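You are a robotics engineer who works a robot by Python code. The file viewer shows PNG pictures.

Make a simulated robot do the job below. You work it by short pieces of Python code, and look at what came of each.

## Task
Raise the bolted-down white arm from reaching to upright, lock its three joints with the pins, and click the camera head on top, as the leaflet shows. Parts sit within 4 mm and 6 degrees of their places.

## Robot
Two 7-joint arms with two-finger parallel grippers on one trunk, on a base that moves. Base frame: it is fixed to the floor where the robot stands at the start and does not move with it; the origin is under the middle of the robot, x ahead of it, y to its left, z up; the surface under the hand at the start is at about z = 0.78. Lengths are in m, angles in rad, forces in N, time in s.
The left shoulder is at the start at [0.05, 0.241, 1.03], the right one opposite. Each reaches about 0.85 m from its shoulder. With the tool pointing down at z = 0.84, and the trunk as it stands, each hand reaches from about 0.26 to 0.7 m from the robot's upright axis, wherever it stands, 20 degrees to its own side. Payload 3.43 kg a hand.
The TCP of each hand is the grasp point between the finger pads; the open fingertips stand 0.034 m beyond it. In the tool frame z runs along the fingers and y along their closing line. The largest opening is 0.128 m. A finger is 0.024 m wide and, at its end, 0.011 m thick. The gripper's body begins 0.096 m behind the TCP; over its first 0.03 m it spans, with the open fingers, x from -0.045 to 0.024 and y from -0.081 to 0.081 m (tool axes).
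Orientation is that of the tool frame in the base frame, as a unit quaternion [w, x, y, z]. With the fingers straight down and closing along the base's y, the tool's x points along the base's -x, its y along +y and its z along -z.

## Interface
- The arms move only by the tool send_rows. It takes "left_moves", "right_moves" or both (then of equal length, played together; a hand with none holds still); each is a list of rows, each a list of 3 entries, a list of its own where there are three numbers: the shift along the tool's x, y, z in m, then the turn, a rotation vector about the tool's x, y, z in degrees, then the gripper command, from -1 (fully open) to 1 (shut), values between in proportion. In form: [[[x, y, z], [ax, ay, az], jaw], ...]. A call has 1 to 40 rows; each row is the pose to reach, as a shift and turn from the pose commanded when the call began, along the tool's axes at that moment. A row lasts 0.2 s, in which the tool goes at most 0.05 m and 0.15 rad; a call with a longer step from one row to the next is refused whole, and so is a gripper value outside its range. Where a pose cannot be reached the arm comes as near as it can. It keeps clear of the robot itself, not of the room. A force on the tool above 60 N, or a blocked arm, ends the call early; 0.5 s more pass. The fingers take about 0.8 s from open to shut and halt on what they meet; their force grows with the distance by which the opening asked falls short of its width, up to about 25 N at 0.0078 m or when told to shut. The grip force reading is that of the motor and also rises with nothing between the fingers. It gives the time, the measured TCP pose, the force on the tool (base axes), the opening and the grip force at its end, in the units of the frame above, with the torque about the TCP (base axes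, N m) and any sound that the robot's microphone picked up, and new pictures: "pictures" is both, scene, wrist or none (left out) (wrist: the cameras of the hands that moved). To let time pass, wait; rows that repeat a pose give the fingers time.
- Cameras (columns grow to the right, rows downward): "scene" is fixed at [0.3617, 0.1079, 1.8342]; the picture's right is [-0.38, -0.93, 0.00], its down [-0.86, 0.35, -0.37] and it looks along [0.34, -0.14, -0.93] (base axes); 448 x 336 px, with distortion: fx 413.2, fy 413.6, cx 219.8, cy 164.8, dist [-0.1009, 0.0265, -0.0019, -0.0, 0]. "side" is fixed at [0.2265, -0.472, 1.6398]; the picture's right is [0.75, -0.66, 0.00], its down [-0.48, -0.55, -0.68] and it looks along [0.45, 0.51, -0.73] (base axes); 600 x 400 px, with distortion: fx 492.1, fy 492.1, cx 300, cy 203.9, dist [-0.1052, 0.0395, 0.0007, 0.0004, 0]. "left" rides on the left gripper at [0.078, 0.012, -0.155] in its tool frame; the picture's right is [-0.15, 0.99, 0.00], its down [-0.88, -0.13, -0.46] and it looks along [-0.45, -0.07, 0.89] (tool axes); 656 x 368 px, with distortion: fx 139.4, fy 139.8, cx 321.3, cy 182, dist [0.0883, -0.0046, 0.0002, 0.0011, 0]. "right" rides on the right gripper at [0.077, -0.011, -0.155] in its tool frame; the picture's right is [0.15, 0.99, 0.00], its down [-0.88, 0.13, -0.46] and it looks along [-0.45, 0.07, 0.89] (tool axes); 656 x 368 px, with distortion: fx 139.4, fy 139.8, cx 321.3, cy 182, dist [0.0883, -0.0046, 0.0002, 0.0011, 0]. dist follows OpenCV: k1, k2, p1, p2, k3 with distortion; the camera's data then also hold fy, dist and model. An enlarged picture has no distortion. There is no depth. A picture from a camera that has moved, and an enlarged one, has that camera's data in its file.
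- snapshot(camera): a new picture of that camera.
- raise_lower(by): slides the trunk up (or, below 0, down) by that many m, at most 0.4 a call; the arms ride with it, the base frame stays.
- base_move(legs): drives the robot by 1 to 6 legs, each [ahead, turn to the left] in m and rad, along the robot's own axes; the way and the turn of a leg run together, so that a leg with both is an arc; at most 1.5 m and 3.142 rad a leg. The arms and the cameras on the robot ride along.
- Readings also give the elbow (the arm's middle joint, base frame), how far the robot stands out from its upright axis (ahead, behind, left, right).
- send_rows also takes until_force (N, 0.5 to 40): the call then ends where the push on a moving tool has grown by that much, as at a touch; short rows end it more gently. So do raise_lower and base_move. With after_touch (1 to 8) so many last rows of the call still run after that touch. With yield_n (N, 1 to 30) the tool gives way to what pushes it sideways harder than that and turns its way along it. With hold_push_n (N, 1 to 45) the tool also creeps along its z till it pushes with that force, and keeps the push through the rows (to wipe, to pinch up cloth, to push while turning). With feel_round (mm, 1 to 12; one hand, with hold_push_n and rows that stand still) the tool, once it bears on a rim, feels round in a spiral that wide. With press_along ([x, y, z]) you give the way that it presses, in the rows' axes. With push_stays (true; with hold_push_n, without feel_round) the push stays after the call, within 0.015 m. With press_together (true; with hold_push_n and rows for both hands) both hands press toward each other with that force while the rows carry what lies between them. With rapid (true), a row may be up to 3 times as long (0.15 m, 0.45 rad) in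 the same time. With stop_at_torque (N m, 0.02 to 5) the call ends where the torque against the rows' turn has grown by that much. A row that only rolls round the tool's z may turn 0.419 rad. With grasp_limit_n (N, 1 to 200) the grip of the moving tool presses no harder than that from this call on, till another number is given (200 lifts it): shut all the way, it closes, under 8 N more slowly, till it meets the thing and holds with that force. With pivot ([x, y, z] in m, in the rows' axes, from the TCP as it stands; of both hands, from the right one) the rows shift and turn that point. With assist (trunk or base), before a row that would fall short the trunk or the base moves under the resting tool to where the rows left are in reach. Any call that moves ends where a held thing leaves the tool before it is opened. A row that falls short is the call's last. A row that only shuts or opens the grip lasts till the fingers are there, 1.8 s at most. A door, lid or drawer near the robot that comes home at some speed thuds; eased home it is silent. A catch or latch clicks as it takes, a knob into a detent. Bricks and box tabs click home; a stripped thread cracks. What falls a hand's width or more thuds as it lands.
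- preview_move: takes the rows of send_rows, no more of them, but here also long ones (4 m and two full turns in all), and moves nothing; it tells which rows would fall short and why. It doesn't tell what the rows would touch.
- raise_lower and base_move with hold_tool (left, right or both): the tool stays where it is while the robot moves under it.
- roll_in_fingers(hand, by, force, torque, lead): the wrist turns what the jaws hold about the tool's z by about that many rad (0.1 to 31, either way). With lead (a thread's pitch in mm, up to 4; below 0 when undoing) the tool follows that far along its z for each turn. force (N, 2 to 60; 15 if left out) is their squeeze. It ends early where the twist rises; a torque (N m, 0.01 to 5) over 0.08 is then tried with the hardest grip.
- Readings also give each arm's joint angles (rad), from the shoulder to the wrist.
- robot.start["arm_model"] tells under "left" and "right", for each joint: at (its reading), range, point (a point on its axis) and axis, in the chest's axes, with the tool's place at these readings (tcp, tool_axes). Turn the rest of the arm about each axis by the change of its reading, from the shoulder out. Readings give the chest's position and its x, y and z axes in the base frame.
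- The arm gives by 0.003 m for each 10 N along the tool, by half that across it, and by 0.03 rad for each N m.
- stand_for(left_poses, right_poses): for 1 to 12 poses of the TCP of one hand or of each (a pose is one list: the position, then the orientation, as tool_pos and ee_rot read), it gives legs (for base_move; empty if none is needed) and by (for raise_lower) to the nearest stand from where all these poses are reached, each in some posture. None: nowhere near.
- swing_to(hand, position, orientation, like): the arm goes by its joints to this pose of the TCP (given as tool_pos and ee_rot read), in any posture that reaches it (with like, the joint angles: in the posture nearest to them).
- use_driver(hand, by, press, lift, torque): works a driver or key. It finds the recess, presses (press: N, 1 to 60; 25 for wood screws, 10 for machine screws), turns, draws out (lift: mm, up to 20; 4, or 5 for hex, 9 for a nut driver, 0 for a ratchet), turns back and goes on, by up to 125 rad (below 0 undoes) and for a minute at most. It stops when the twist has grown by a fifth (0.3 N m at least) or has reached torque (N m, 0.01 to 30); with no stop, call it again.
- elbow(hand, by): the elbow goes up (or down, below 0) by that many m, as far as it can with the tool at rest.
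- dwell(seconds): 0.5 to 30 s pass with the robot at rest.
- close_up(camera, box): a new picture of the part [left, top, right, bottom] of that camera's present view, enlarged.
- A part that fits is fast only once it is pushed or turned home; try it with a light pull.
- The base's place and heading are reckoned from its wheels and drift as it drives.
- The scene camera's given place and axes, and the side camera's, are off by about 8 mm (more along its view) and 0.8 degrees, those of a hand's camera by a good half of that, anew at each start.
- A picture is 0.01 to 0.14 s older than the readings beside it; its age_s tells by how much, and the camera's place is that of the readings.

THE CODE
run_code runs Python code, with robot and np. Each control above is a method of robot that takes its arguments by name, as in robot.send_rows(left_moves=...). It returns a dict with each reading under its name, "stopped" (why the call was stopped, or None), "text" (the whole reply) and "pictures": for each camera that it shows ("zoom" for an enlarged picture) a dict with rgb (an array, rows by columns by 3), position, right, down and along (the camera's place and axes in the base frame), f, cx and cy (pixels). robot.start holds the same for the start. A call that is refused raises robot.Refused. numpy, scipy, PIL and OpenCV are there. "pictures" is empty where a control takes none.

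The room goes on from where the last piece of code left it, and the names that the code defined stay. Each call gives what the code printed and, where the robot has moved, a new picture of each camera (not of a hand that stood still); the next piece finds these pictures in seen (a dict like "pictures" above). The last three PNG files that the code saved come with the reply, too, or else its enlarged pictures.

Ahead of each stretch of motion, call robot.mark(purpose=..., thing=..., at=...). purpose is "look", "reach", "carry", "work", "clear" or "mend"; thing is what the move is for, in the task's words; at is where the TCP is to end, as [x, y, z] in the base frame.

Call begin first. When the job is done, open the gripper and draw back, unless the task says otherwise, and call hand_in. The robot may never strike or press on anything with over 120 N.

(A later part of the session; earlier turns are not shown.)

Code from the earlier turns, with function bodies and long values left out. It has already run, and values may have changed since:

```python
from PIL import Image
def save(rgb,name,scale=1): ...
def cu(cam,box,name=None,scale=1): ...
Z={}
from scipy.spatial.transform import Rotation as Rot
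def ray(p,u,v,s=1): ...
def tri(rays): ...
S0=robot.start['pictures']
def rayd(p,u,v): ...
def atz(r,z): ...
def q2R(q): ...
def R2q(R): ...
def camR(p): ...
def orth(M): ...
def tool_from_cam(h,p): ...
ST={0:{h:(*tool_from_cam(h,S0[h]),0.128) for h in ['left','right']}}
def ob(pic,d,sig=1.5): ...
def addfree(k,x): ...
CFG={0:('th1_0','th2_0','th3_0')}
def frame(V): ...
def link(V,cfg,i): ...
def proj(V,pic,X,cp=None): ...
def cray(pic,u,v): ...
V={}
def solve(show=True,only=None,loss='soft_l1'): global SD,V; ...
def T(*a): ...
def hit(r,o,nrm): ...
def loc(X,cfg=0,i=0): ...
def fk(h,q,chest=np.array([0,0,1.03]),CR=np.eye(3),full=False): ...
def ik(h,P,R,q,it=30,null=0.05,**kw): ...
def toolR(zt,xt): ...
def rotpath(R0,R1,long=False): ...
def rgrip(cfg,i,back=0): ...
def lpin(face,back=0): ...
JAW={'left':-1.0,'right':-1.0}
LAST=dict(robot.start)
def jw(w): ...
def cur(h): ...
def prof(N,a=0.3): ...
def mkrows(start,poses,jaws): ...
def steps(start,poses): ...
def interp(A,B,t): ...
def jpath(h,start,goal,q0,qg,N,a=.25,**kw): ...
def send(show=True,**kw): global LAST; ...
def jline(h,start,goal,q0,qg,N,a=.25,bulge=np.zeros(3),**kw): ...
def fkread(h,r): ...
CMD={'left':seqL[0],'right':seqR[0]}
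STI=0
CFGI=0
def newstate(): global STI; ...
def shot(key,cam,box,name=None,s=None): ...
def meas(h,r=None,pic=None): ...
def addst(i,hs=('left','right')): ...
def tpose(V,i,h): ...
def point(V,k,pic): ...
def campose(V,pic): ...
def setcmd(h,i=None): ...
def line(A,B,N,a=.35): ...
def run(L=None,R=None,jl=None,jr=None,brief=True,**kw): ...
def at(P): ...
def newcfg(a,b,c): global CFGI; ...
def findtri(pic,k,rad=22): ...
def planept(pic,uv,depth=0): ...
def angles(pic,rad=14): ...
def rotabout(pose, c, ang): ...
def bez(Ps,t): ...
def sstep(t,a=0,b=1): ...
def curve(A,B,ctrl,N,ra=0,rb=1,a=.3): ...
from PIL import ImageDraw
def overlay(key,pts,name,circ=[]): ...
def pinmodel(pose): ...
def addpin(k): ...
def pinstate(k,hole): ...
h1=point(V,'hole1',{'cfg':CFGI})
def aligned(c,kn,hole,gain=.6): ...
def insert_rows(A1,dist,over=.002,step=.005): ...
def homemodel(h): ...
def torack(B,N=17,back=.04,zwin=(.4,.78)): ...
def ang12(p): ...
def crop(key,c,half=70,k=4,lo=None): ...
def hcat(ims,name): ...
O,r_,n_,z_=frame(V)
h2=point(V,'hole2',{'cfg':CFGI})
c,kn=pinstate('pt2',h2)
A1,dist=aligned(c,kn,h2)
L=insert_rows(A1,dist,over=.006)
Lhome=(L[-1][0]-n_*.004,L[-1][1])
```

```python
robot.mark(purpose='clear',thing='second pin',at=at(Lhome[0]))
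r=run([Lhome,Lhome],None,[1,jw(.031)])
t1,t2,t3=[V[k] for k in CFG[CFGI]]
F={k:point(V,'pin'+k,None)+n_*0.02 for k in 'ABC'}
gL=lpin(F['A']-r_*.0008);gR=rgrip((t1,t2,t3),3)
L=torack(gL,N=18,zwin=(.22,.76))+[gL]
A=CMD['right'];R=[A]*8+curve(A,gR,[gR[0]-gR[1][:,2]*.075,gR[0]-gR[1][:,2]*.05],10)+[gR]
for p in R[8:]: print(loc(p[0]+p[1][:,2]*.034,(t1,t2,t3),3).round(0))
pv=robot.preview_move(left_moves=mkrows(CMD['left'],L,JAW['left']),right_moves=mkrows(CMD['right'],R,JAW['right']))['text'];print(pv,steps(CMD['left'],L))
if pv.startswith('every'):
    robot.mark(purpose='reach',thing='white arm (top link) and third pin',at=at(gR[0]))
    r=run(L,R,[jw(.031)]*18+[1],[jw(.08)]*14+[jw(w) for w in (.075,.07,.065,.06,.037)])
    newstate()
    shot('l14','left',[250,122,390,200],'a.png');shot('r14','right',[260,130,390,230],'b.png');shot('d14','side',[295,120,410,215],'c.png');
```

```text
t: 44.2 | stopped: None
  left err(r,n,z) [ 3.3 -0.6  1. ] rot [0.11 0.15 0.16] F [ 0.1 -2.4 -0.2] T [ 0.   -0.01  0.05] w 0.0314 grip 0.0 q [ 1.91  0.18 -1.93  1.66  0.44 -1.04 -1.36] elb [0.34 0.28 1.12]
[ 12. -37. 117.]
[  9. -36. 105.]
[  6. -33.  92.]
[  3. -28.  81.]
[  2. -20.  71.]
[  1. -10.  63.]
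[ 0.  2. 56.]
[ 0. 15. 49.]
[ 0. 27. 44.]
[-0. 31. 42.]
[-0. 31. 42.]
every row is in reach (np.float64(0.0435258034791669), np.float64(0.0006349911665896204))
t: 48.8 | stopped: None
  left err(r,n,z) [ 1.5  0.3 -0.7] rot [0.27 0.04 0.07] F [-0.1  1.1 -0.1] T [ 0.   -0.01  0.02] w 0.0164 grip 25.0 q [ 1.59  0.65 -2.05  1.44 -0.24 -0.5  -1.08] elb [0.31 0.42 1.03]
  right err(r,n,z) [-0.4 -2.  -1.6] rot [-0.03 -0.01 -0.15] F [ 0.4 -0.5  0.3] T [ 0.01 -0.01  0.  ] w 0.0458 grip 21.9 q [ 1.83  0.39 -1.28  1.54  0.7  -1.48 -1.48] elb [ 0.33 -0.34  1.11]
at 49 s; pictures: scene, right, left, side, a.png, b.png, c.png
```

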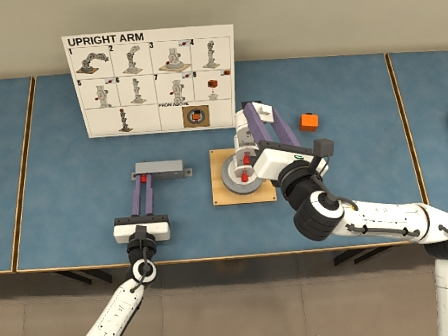

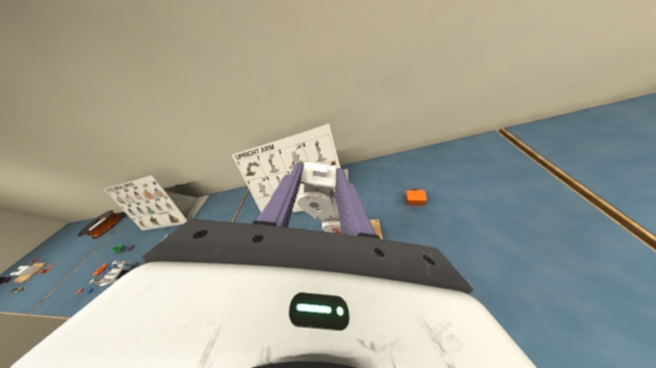

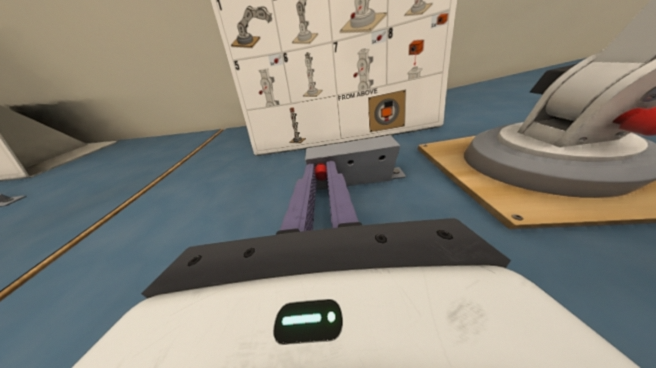

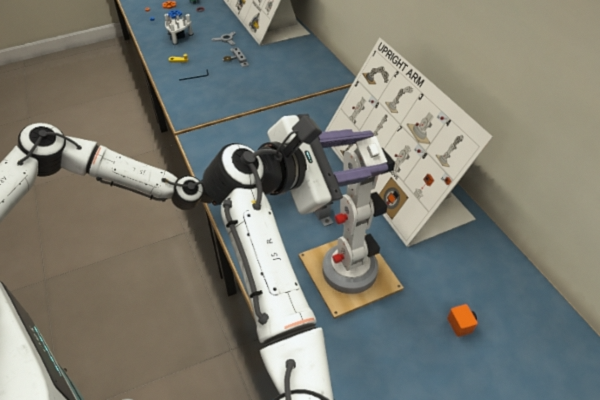

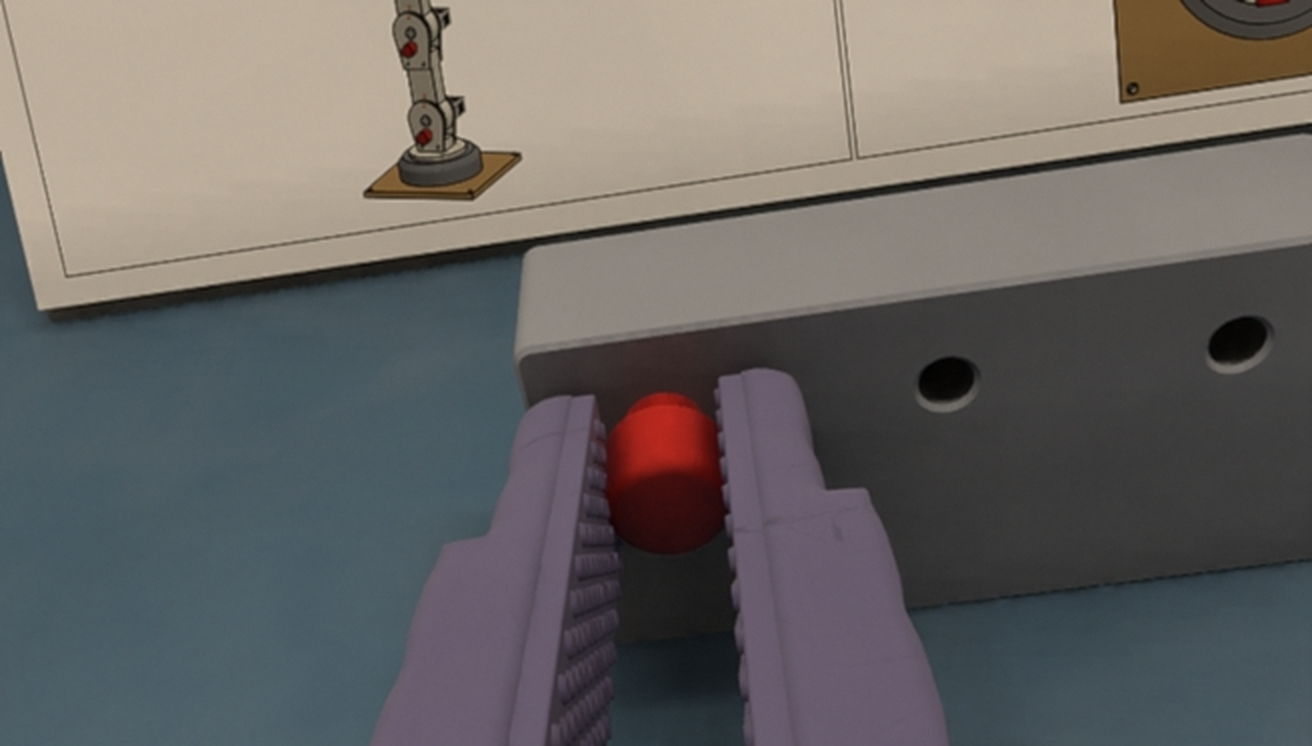

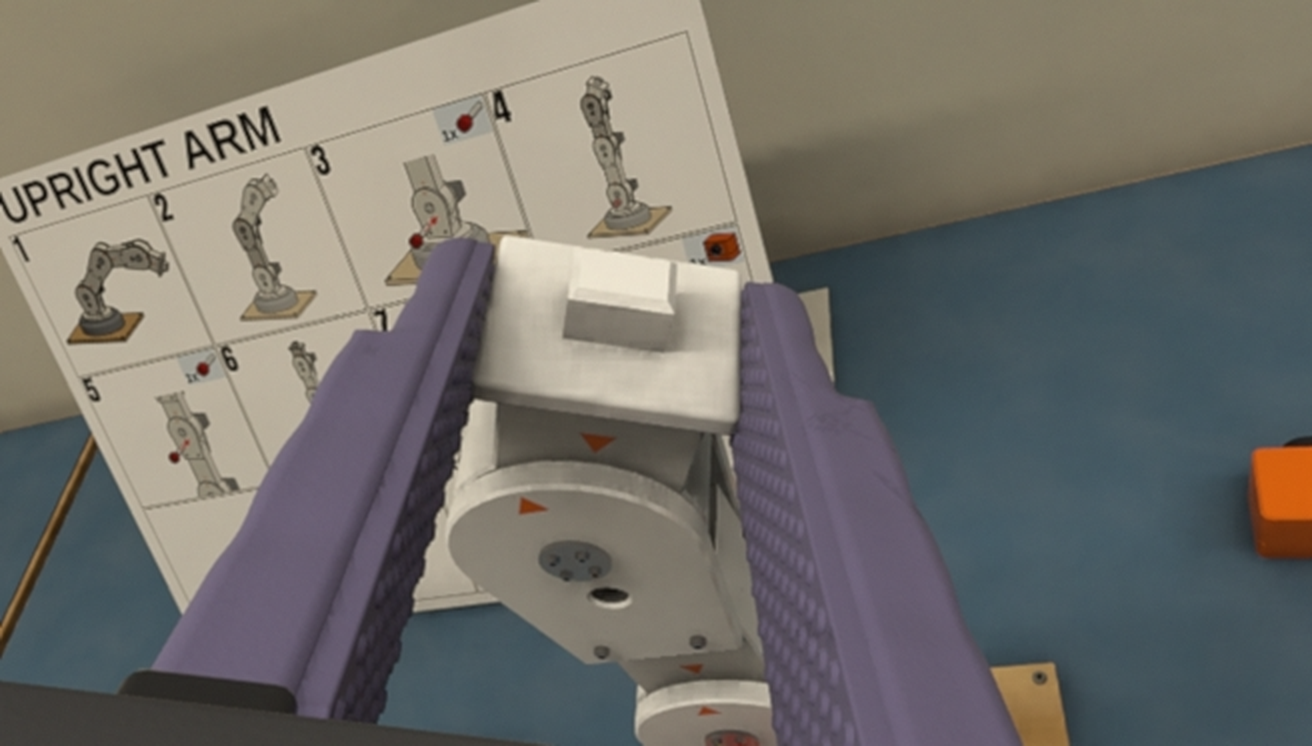

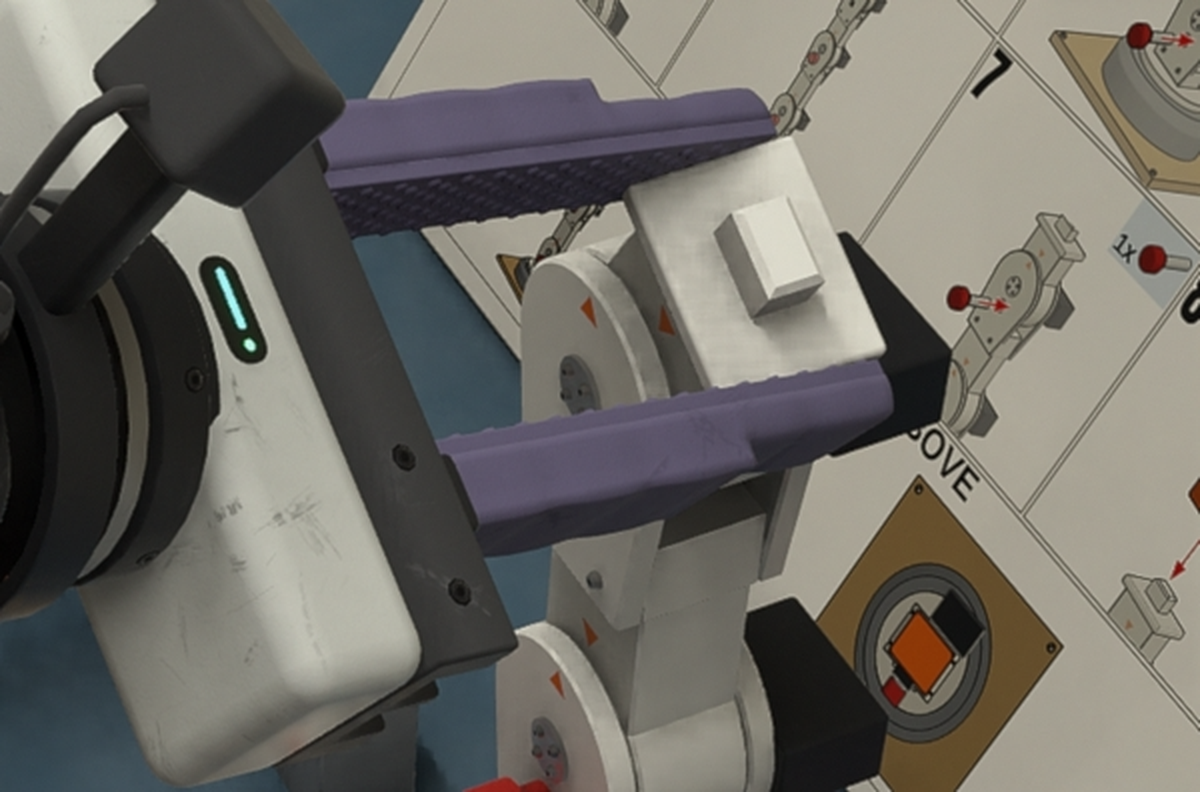

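```python
N=12
R=[rgrip((t1,t2,t3+(np.radians(-0.8)-t3)*t),3) for t in prof(N,.25)]
L=line(CMD['left'],(gL[0]-n_*.07,gL[1]),N,.25)
robot.mark(purpose='work',thing='white arm: raise the top joint upright',at=at(R[-1][0]))
r=run(L,R,until_force=30)
newstate();newcfg(-.3,0,0.5);addst(STI,('right',))
shot('d15','side',[295,110,410,215],'a.png');p=angles('d15');ang12(p)
shot('s15','scene',[215,90,295,170],'b.png');p=angles('s15')
shot('r15','right',[260,130,390,230],'c.png');p=angles('r15')
```

```text
t: 52.2 | stopped: None
  left err(r,n,z) [ 2.8 -0.5 -0.1] rot [0.12 0.04 0.09] F [ 0.1 -0.6  0. ] T [-0.01 -0.    0.01] w 0.0164 grip 25.2 q [ 1.63  0.84 -2.1   1.75 -0.28 -0.63 -1.11] elb [0.27 0.46 1.03]
  right err(r,n,z) [ 0.2 -0.6 -1.6] rot [ 0.06 -0.07  0.3 ] F [ 0.6 -1.8 -1.2] T [-0.02  0.06 -0.01] w 0.0458 grip 21.9 q [ 1.96  0.14 -1.43  1.22  0.76 -1.6  -1.91] elb [ 0.34 -0.27  1.15]
   tri2 [560.7 692.4] [ -1.19 141.05]
   tri2b [590.4 648.7] [ -0.83 153.32]
Traceback (most recent call last):
  File "code42", line 8, in <module>
    shot('d15','side',[295,110,410,215],'a.png');p=angles('d15');ang12(p)
                                                                 ~~~~~^^^
  File "code36", line 10, in ang12
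    a1=np.arctan2(*p['tri2']);h2=np.array([np.sin(a1),np.cos(a1)])*V['L1']*1000;a2=np.arctan2(*(p['tri3']-h2));h3=h2+np.array([np.sin(a2),np.cos(a2)])*V['L2']*1000
                                                                                                ~^^^^^^^^
KeyError: 'tri3'
at 52 s; pictures: scene, right, left, side, a.png
```

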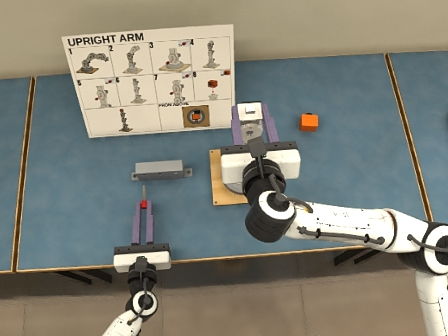

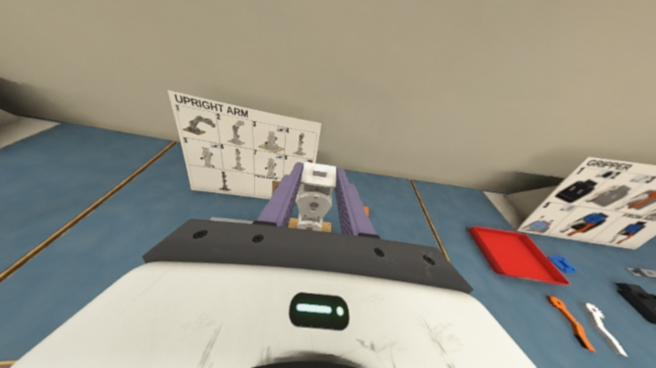

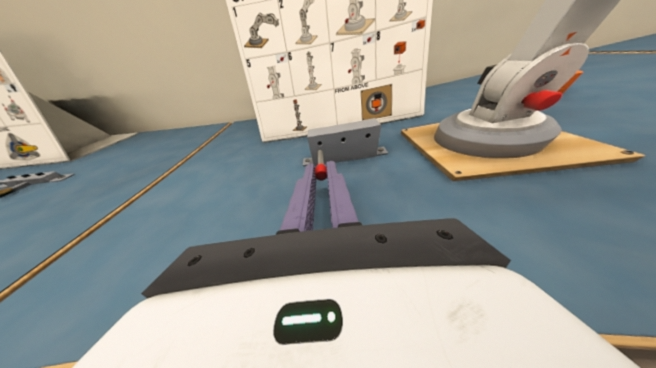

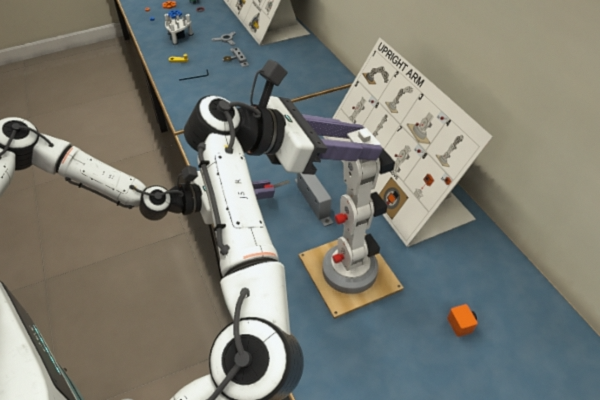

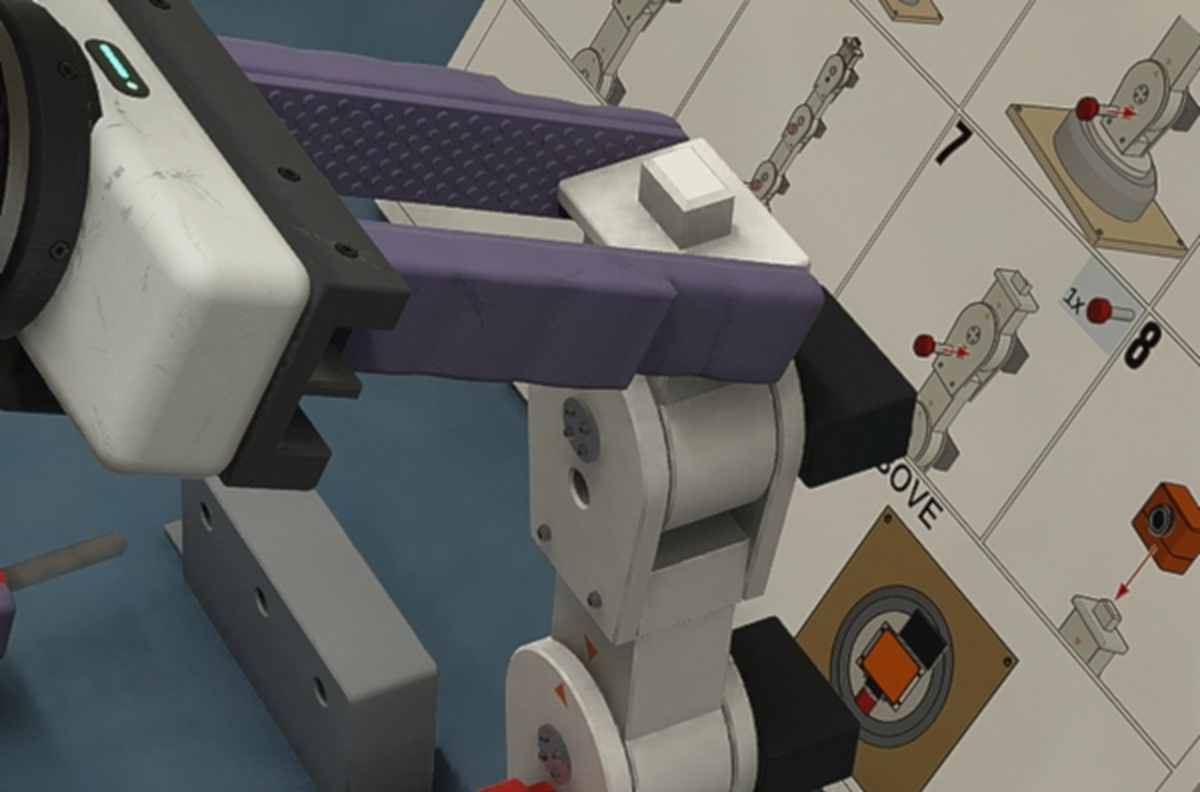

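```python
shot('s15','scene',[213,95,288,151],'b.png');p=angles('s15')
shot('r15','right',[265,150,375,225],'c.png');p=angles('r15')
```

```text
tri2b [502.5 727.1] [ -2.71 153.71]
   tri3 [551.7 486.9] [ -2.09 246.24]
   tri3b [552.4 399.1] [ -2.11 258.52]
   tri2 [554.5 742.1] [ -0.78 142.23]
   tri2b [564.6 687.1] [ -0.62 154.04]
   tri3 [610.6 476.4] [ -1.79 246.53]
   tri3b [624.8 389.8] [ -1.89 258.63]
at 52 s; pictures: b.png, c.png
```

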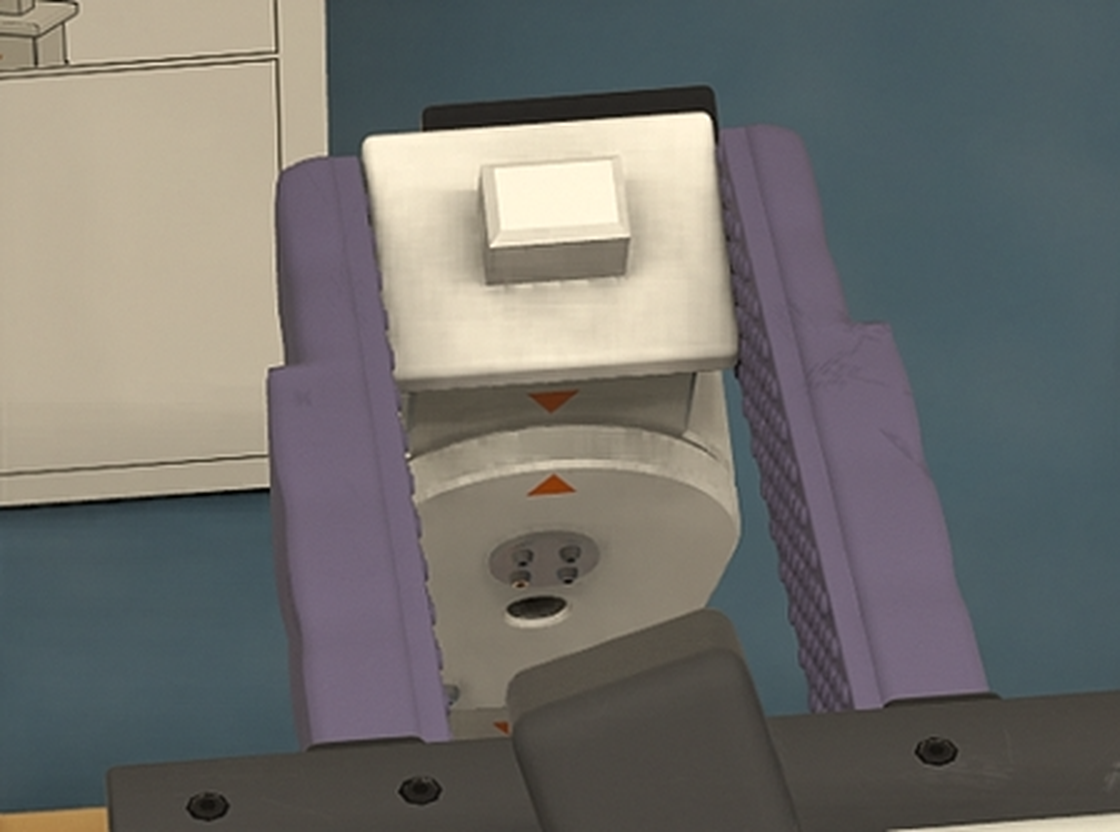

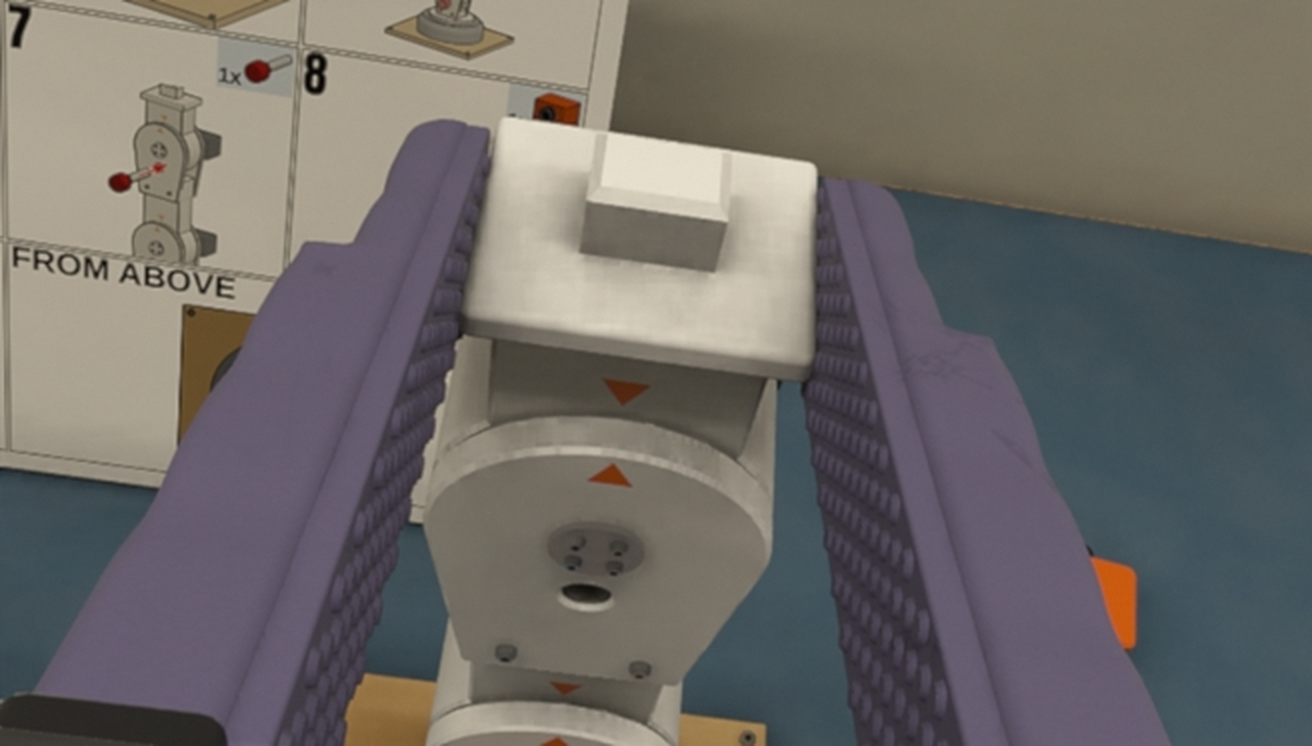

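```python
ob('s15',{'hub3':(544,561),'hole3':(537,611),'tri3':findtri('s15','tri3'),'tri3b':findtri('s15','tri3b')},1.2)
ob('r15',{'hub3':(595,549),'hole3':(586,597),'tri3':findtri('r15','tri3'),'tri3b':findtri('r15','tri3b'),'tri2b':findtri('r15','tri2b'),'cs3l':(506,654),'cs3r':(640,670),'scr_br':(748,737),('tip','right',1,-1):(490,129,2.5),('tip','right',1,1):(823,178,2.5)},1.5)
ob('d15',{'hub3':(582,429),'hole3':(579,488),'tri2':findtri('d15','tri2'),'tri2b':findtri('d15','tri2b'),'cs3l':(544,533),'cs3r':(594,599)},1.5)
solve(only=('o','psi','th','L','head'))
O,r_,n_,z_=frame(V)
for nm,x in [('stud fl',T(('s15',486,249),('r15',585,201),('d15',640,166))),('stud fr',T(('s15',630,237),('r15',727,220),('d15',686,213))),('base fl',T(('s15',487,285),('r15',581,252),('d15',638,201))),('base fr',T(('s15',627,275),('r15',715,270),('d15',682,248))),('stud br',T(('s15',621,156),('r15',731,153),('d15',734,198)))]: print(nm,loc(x,CFGI,3))
hp=[point(V,'head_'+k,None) for k in 'abcd'];hc=np.mean(hp,0);e=(hp[1]-hp[0]+hp[2]-hp[3]);e[2]=0;e/=np.linalg.norm(e);hn=np.array([-e[1],e[0],0]);print(hc,np.degrees(np.arctan2(hn[1],hn[0])))
Rpick=toolR(-z_,hn);Ppick=np.array([hc[0],hc[1],0.79+.034])
o,s,n,u=link(V,CFGI,3);top=o+u*.052+n*.02;Rplace=toolR(-z_,-n_);Pplace=top+z_*(.010+.034)
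print(top)
ps=[list(Ppick)+R2q(Rpick),list(Ppick+z_*.08)+R2q(Rpick)];pp=[list(Pplace)+R2q(Rplace),list(Pplace+z_*.05)+R2q(Rplace)]
for x in (ps,pp,ps+pp): print(robot.stand_for(right_poses=[[float(a) for a in b] for b in x])['text'])
print('floor things')
for uv in [(88,283),(110,281),(335,264),(356,262),(365,248)]: print(uv,atz(rayd(S0['scene'],*uv),0.03))
for uv,zz in [((328,78),.1),((378,87),.1),((400,25),.3),((400,25),.5)]: print(uv,zz,atz(rayd(S0['right'],*uv),zz))
print(tri([rayd(S0['right'],328,78),rayd(S0['left'],263,101)]),tri([rayd(S0['right'],392,24),rayd(S0['left'],245,50)]))
```

```text
rms 0.3985895883970348
ox 670.9±0.4; oy -77.5±0.2; oz 867.2±0.4; psi -16.67±0.07°; L1 120.4±0.2; L2 105.2±0.1; th1_0 47.91±0.08°; th2_0 42.20±0.12°; th3_0 29.93±0.30°; head_a_0 789.3±1.4; head_a_1 -303.9±0.8; head_a_2 815.1±2.0; head_b_0 771.1±0.9; head_b_1 -345.0±0.8; head_b_2 814.9±1.1; head_c_0 739.4±0.9; head_c_1 -330.7±0.7; head_c_2 814.1±1.0; head_d_0 758.9±0.9; head_d_1 -289.2±0.7; head_d_2 813.8±1.1; th1_1 3.22±0.09°; th1_2 0.08±0.10°; th1_3 -0.27±0.08°; th2_3 -0.08±0.13°; th1_4 -0.30±0.08°; th2_4 -0.01±0.16°; th1_5 -0.31±0.12°; th2_5 -0.38±0.23°; th3_5 0.21±0.30°
stud fl [-9.2536 14.3002 61.5124]
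stud fr [ 9.0471 14.539  61.954 ]
base fl [-8.7937 14.1104 52.2319]
base fr [ 9.1877 14.1911 52.6094]
stud br [ 9.0672 26.1047 62.1373]
[ 0.7647 -0.3172  0.8145] -24.486280500542456
[ 0.6907 -0.081   1.1447]
legs: [[0.0, 0.244], [0.3092, 0.0], [0.0, -0.244]]
by: 0.0
legs: [[0.0, 0.244], [0.3092, 0.0], [0.0, -0.244]]
by: 0.1
legs: [[0.0, 0.244], [0.3092, 0.0], [0.0, -0.244]]
by: 0.1
floor things
(88, 283) [0.7276 0.57   0.03  ]
(110, 281) [0.7011 0.4782 0.03  ]
(335, 264) [ 0.4027 -0.4489  0.03  ]
(356, 262) [ 0.3741 -0.5385  0.03  ]
(365, 248) [ 0.4127 -0.6051  0.03  ]
(328, 78) 0.1 [ 0.1594 -0.123   0.1   ]
(378, 87) 0.1 [0.163  0.2362 0.1   ]
(400, 25) 0.3 [-0.0478  0.1904  0.3   ]
(400, 25) 0.5 [0.0281 0.1252 0.5   ]
(array([ 0.1988, -0.1298,  0.4169]), [np.float64(0.007733498797672456), np.float64(0.007733498797672406)]) (array([0.139 , 0.0029, 0.8136]), [np.float64(0.008014243993815678), np.float64(0.008014243993815666)])
at 52 s; pictures: scene, side
```

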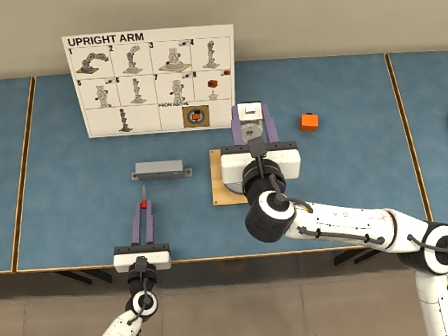

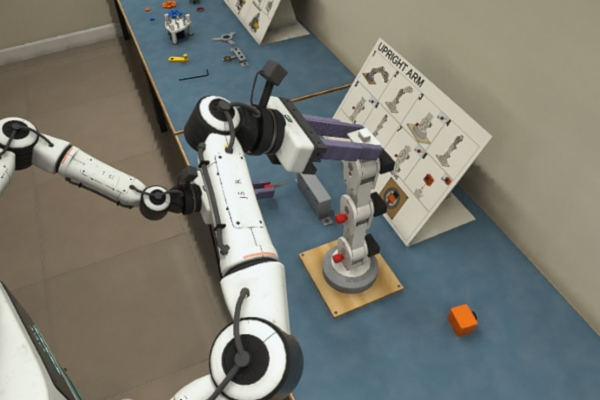

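```python
def yawR(R,a): return Rot.from_rotvec([0,0,a]).as_matrix()@R
dyaw=np.arctan2(-n_[1],-n_[0])-np.arctan2(hn[1],hn[0]);print(np.degrees(dyaw))
for dx in (.2,.24):
    sh=np.array([dx,0,0]);A=CMD['right'];B=(Ppick+z_*.09-sh,Rpick)
    R=curve(A,B,[A[0]-A[1][:,2]*.14,B[0]+z_*.2-n_*.02],24,.15,1)
    q=LAST['right_joint angles'];print('dx',dx)
    for i,p in enumerate(R+[(Ppick-sh,Rpick)]):
        q,e,pts=ik('right',*p,q,it=12,null=.03)
        if i%4==0:print('  ',p[0].round(2),q.round(2),round(e,4),pts[3].round(2),pts[5].round(2))
    q0=q
    for da in (dyaw,dyaw-2*np.pi):
        q=q0;C=[(bez([Ppick-sh,Ppick-sh+z_*.25,Pplace-sh+z_*(.05-.2),Pplace-sh+z_*(.02-.2)],t),yawR(Rpick,da*t)) for t in np.linspace(0,1,13)[1:]]
        for i,p in enumerate(C):
            q,e,pts=ik('right',*p,q,it=15,null=.03)
            if i%4==3:print('     ',p[0].round(2),q.round(2),round(e,4),pts[3].round(2),pts[5].round(2))
        print(robot.preview_move(right_moves=mkrows(CMD['right'],R+[(Ppick-sh,Rpick)]+C,0))['text'])
```

```text
187.8170890190748
dx 0.2
   [ 0.67 -0.07  1.15] [ 1.97  0.14 -1.44  1.22  0.77 -1.6  -1.91] 0.0 [ 0.33 -0.26  1.15] [ 0.46 -0.01  1.25]
   [ 0.63 -0.08  1.16] [ 2.03  0.19 -1.43  1.37  0.84 -1.7  -1.86] 0.0 [ 0.32 -0.28  1.17] [ 0.42 -0.01  1.26]
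   [ 0.58 -0.12  1.16] [ 2.08  0.35 -1.4   1.53  1.04 -1.8  -1.84] 0.0 [ 0.31 -0.33  1.18] [ 0.4  -0.06  1.29]
   [ 0.56 -0.2   1.11] [ 2.06  0.53 -1.37  1.46  1.36 -1.87 -1.95] 0.0 [ 0.29 -0.38  1.16] [ 0.43 -0.16  1.31]
   [ 0.56 -0.28  1.04] [ 1.95  0.64 -1.41  1.25  1.57 -1.92 -2.14] 0.0 [ 0.29 -0.41  1.13] [ 0.51 -0.26  1.27]
   [ 0.56 -0.31  0.94] [ 1.79  0.69 -1.46  1.14  1.61 -1.87 -2.25] 0.0 [ 0.29 -0.42  1.09] [ 0.56 -0.31  1.18]
   [ 0.56 -0.32  0.82] [ 1.59  0.75 -1.49  1.23  1.55 -1.66 -2.23] 0.0 [ 0.29 -0.44  1.04] [ 0.56 -0.32  1.06]
      [ 0.55 -0.26  0.99] [ 1.83  0.58 -1.35  1.16  1.63 -1.99 -3.  ] 0.0592 [ 0.31 -0.4   1.1 ] [ 0.55 -0.26  1.23]
      [ 0.51 -0.14  1.03] [ 1.84  0.35 -1.2   1.14  1.68 -2.01 -3.  ] 0.3076 [ 0.34 -0.33  1.12] [ 0.52 -0.15  1.27]
      [ 0.49 -0.08  1.01] [ 1.77  0.17 -1.13  1.05  1.65 -2.01 -3.  ] 0.6056 [ 0.35 -0.28  1.1 ] [ 0.53 -0.08  1.25]
right hand would fall short: row 29, 30, 31, 32, 33, 34, 35, 36, 37 (row 29: joint 6, 7 at its end (1 is at the shoulder); short by 0.031 m and 0.244 rad; another posture of the arm reaches the last pose; with assist the robot looks for a place from which the rows are in reach)
      [ 0.55 -0.26  0.99] [ 1.87  0.59 -1.43  1.16  1.68 -1.95 -1.11] 0.0 [ 0.31 -0.4   1.11] [ 0.55 -0.26  1.23]
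      [ 0.51 -0.14  1.03] [ 1.98  0.4  -1.46  1.2   1.84 -1.95  0.17] 0.0 [ 0.32 -0.34  1.15] [ 0.51 -0.14  1.27]
      [ 0.49 -0.08  1.01] [ 2.    0.3  -1.52  1.26  1.92 -1.85  1.31] 0.0 [ 0.32 -0.32  1.16] [ 0.49 -0.08  1.24]
every row is in reach
dx 0.24
   [ 0.67 -0.07  1.15] [ 1.97  0.14 -1.44  1.22  0.77 -1.6  -1.91] 0.0 [ 0.33 -0.26  1.15] [ 0.46 -0.01  1.25]
   [ 0.63 -0.08  1.16] [ 2.03  0.19 -1.43  1.38  0.84 -1.7  -1.85] 0.0 [ 0.32 -0.28  1.17] [ 0.42 -0.01  1.26]
   [ 0.57 -0.12  1.16] [ 2.09  0.36 -1.39  1.57  1.05 -1.82 -1.82] 0.0 [ 0.31 -0.33  1.18] [ 0.39 -0.06  1.29]
   [ 0.54 -0.2   1.11] [ 2.08  0.57 -1.36  1.55  1.39 -1.9  -1.9 ] 0.0 [ 0.29 -0.39  1.17] [ 0.41 -0.16  1.31]
   [ 0.52 -0.28  1.04] [ 1.97  0.73 -1.4   1.43  1.62 -1.94 -2.04] 0.0 [ 0.27 -0.43  1.13] [ 0.48 -0.26  1.27]
   [ 0.52 -0.31  0.94] [ 1.81  0.81 -1.46  1.37  1.67 -1.87 -2.14] 0.0 [ 0.27 -0.45  1.09] [ 0.52 -0.31  1.18]
   [ 0.52 -0.32  0.82] [ 1.6   0.87 -1.52  1.46  1.58 -1.65 -2.13] 0.0 [ 0.26 -0.47  1.04] [ 0.52 -0.32  1.06]
      [ 0.51 -0.26  0.99] [ 1.84  0.7  -1.36  1.38  1.71 -1.99 -3.  ] 0.0202 [ 0.29 -0.43  1.1 ] [ 0.51 -0.26  1.23]
      [ 0.47 -0.14  1.03] [ 1.8   0.41 -1.12  1.34  1.74 -2.01 -3.  ] 0.2633 [ 0.33 -0.35  1.1 ] [ 0.48 -0.15  1.27]
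      [ 0.45 -0.08  1.01] [ 1.72  0.17 -1.03  1.16  1.71 -2.01 -3.  ] 0.5685 [ 0.35 -0.28  1.09] [ 0.51 -0.08  1.25]
right hand would fall short: row 29, 30, 31, 32, 33, 34, 35, 36, 37 (row 29: joint 6, 7 at its end (1 is at the shoulder); short by 0.009 m and 0.07 rad; another posture of the arm reaches the last pose; with assist the robot looks for a place from which the rows are in reach)
      [ 0.51 -0.26  0.99] [ 1.9   0.7  -1.45  1.38  1.77 -1.94 -0.98] 0.0 [ 0.29 -0.43  1.11] [ 0.51 -0.26  1.23]
      [ 0.47 -0.14  1.03] [ 2.03  0.49 -1.49  1.4   1.94 -1.92  0.29] 0.0 [ 0.3  -0.37  1.16] [ 0.47 -0.14  1.27]
      [ 0.45 -0.08  1.01] [ 2.06  0.38 -1.57  1.46  2.01 -1.8   1.42] 0.0 [ 0.31 -0.34  1.17] [ 0.45 -0.08  1.24]
every row is in reach
at 52 s; pictures: scene, side
```

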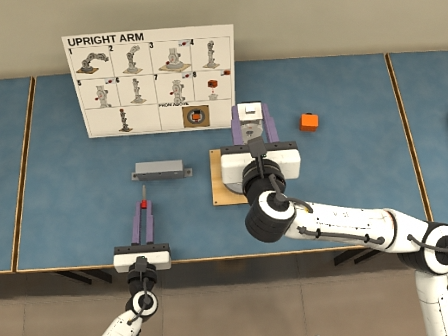

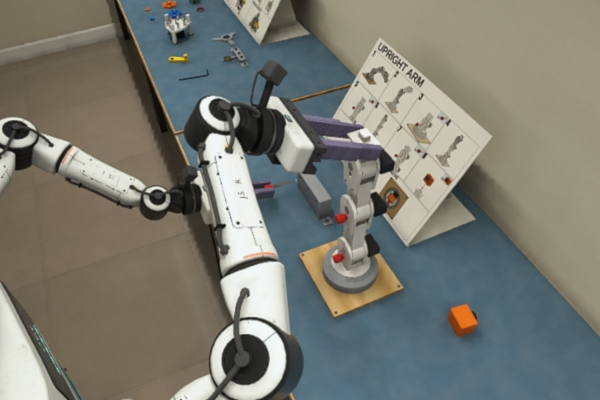

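```python
robot.mark(purpose='clear',thing='white arm (top link)',at=at(CMD['right'][0]))
r=run(None,[CMD['right']],None,[jw(.068)])
DX=.205;sh=np.array([DX,0,0]);A=CMD['right'];B=(Ppick+z_*.085-sh,Rpick)
R=curve(A,B,[A[0]-A[1][:,2]*.13,A[0]-A[1][:,2]*.13+r_*.08,B[0]+z_*.17-n_*.01],21,.2,1,a=.25)
h3=point(V,'hole3',{'cfg':CFGI})
A=CMD['left'];B=lpin(h3-r_*.0017+z_*.0005,.051);L=[A]*4+curve(A,B,[A[0]-n_*.03+z_*.14+r_*.03,B[0]-n_*.03-z_*.01-r_*.05],17)
for p,l in zip(R,L): print(loc(p[0]+p[1][:,2]*.034).round(0),loc(l[0]+l[1][:,2]*.027+n_*.0555).round(0))
pv=robot.preview_move(left_moves=mkrows(CMD['left'],L+[lpin(h3)],1),right_moves=mkrows(CMD['right'],R+[R[-1]],jw(.08)))['text'];print(pv,steps(CMD['right'],R),steps(CMD['left'],L))
```

```text
t: 53.0 | left_mean force: [-0.3, -0.09, 0.12] | right_mean force: [-0.46, -0.3, -0.61] | stopped: None
  right err(r,n,z) [-0.2 -0.7 -1.4] rot [ 0.12 -0.06  0.2 ] F [ 0.3  0.2 -0.8] T [ 0.03  0.01 -0.04] w 0.0678 grip 0.0 q [ 1.96  0.14 -1.43  1.22  0.76 -1.6  -1.91] elb [ 0.34 -0.27  1.15]
[ -2.  27. 269.] [-263.   -2.  -43.]
[ -2.  15. 274.] [-263.   -2.  -43.]
[  0.  -0. 282.] [-263.   -2.  -43.]
[  5. -17. 289.] [-263.   -2.  -43.]
[ 13. -33. 295.] [-262.   -3.  -38.]
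[ 25. -45. 297.] [-258.   -6.  -24.]
[ 40. -53. 296.] [-250.  -10.   -3.]
[ 58. -59. 290.] [-237.  -15.   23.]
[ 78. -63. 280.] [-220.  -19.   50.]
[ 99. -64. 267.] [-199.  -23.   76.]
[123. -64. 250.] [-177.  -26.  100.]
[146. -62. 229.] [-152.  -27.  122.]
[170. -60. 206.] [-128.  -28.  141.]
[193. -57. 180.] [-103.  -28.  159.]
[214. -53. 151.] [-79. -26. 174.]
[233. -49. 119.] [-57. -24. 187.]
[247. -45.  86.] [-37. -20. 196.]
[256. -41.  55.] [-21. -16. 203.]
[260. -39.  30.] [-11. -12. 206.]
[261. -38.  13.] [ -5.  -9. 208.]
[261. -38.   8.] [ -3.  -9. 208.]
every row is in reach (np.float64(0.036819755106072646), np.float64(0.12423910914675224)) (np.float64(0.03320144441394569), np.float64(7.629836598758698e-06))
at 53 s; pictures: scene, right, side
```

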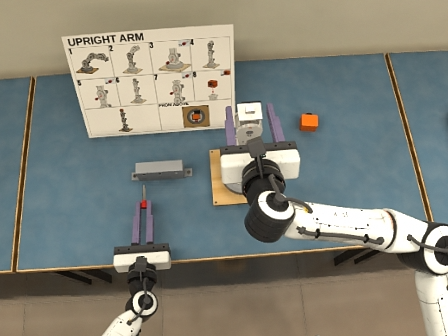

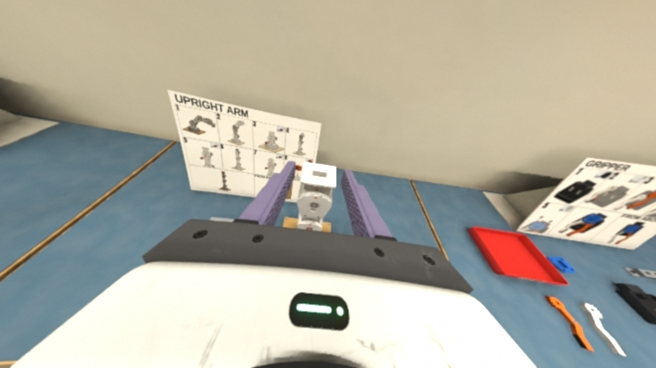

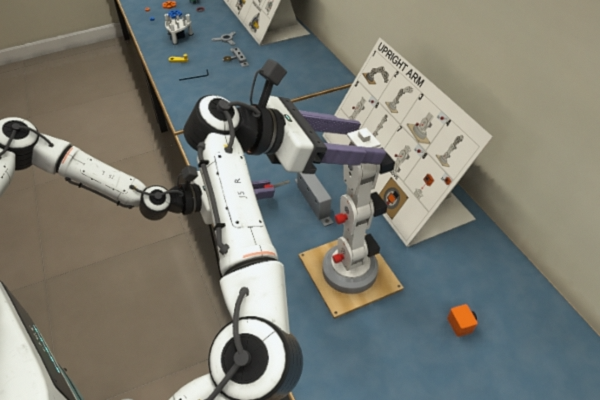

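```python
robot.mark(purpose='carry',thing='third pin, to the top joint',at=at(lpin(h3)[0]))
r=run(L,R,None,[jw(.08)])
newstate();addst(STI,('left',));newcfg(-.3,-.3,0)
shot('l16','left',[268,105,378,190]);shot('s16','scene',[210,98,290,180]);shot('d16','side',[295,115,410,215])
pm=pinmodel(ST[STI]['left'])
for k,nm in(('l16','a.png'),('s16','b.png'),('d16','c.png')): overlay(k,pm[0]+[h3],nm,pm[1])
```

```text
t: 57.7 | stopped: None
  left err(r,n,z) [ 0.8  0.4 -0.1] rot [-0.03  0.36  0.16] F [-0.7 -0.4 -0.3] T [-0.02  0.    0.01] w 0.0164 grip 24.5 q [ 2.24  0.25 -1.93  1.83  0.74 -1.04 -1.39] elb [0.3  0.3  1.21]
  right err(r,n,z) [1.  0.1 0. ] rot [ 0.02  0.11 -0.  ] F [1.  0.2 0.2] T [-0.06 -0.01  0.  ] w 0.0798 grip 0.0 q [ 1.8   0.73 -1.6   1.19  1.68 -1.76 -2.24] elb [ 0.29 -0.43  1.08]
at 58 s; pictures: scene, right, left, side, a.png, b.png, c.png
```

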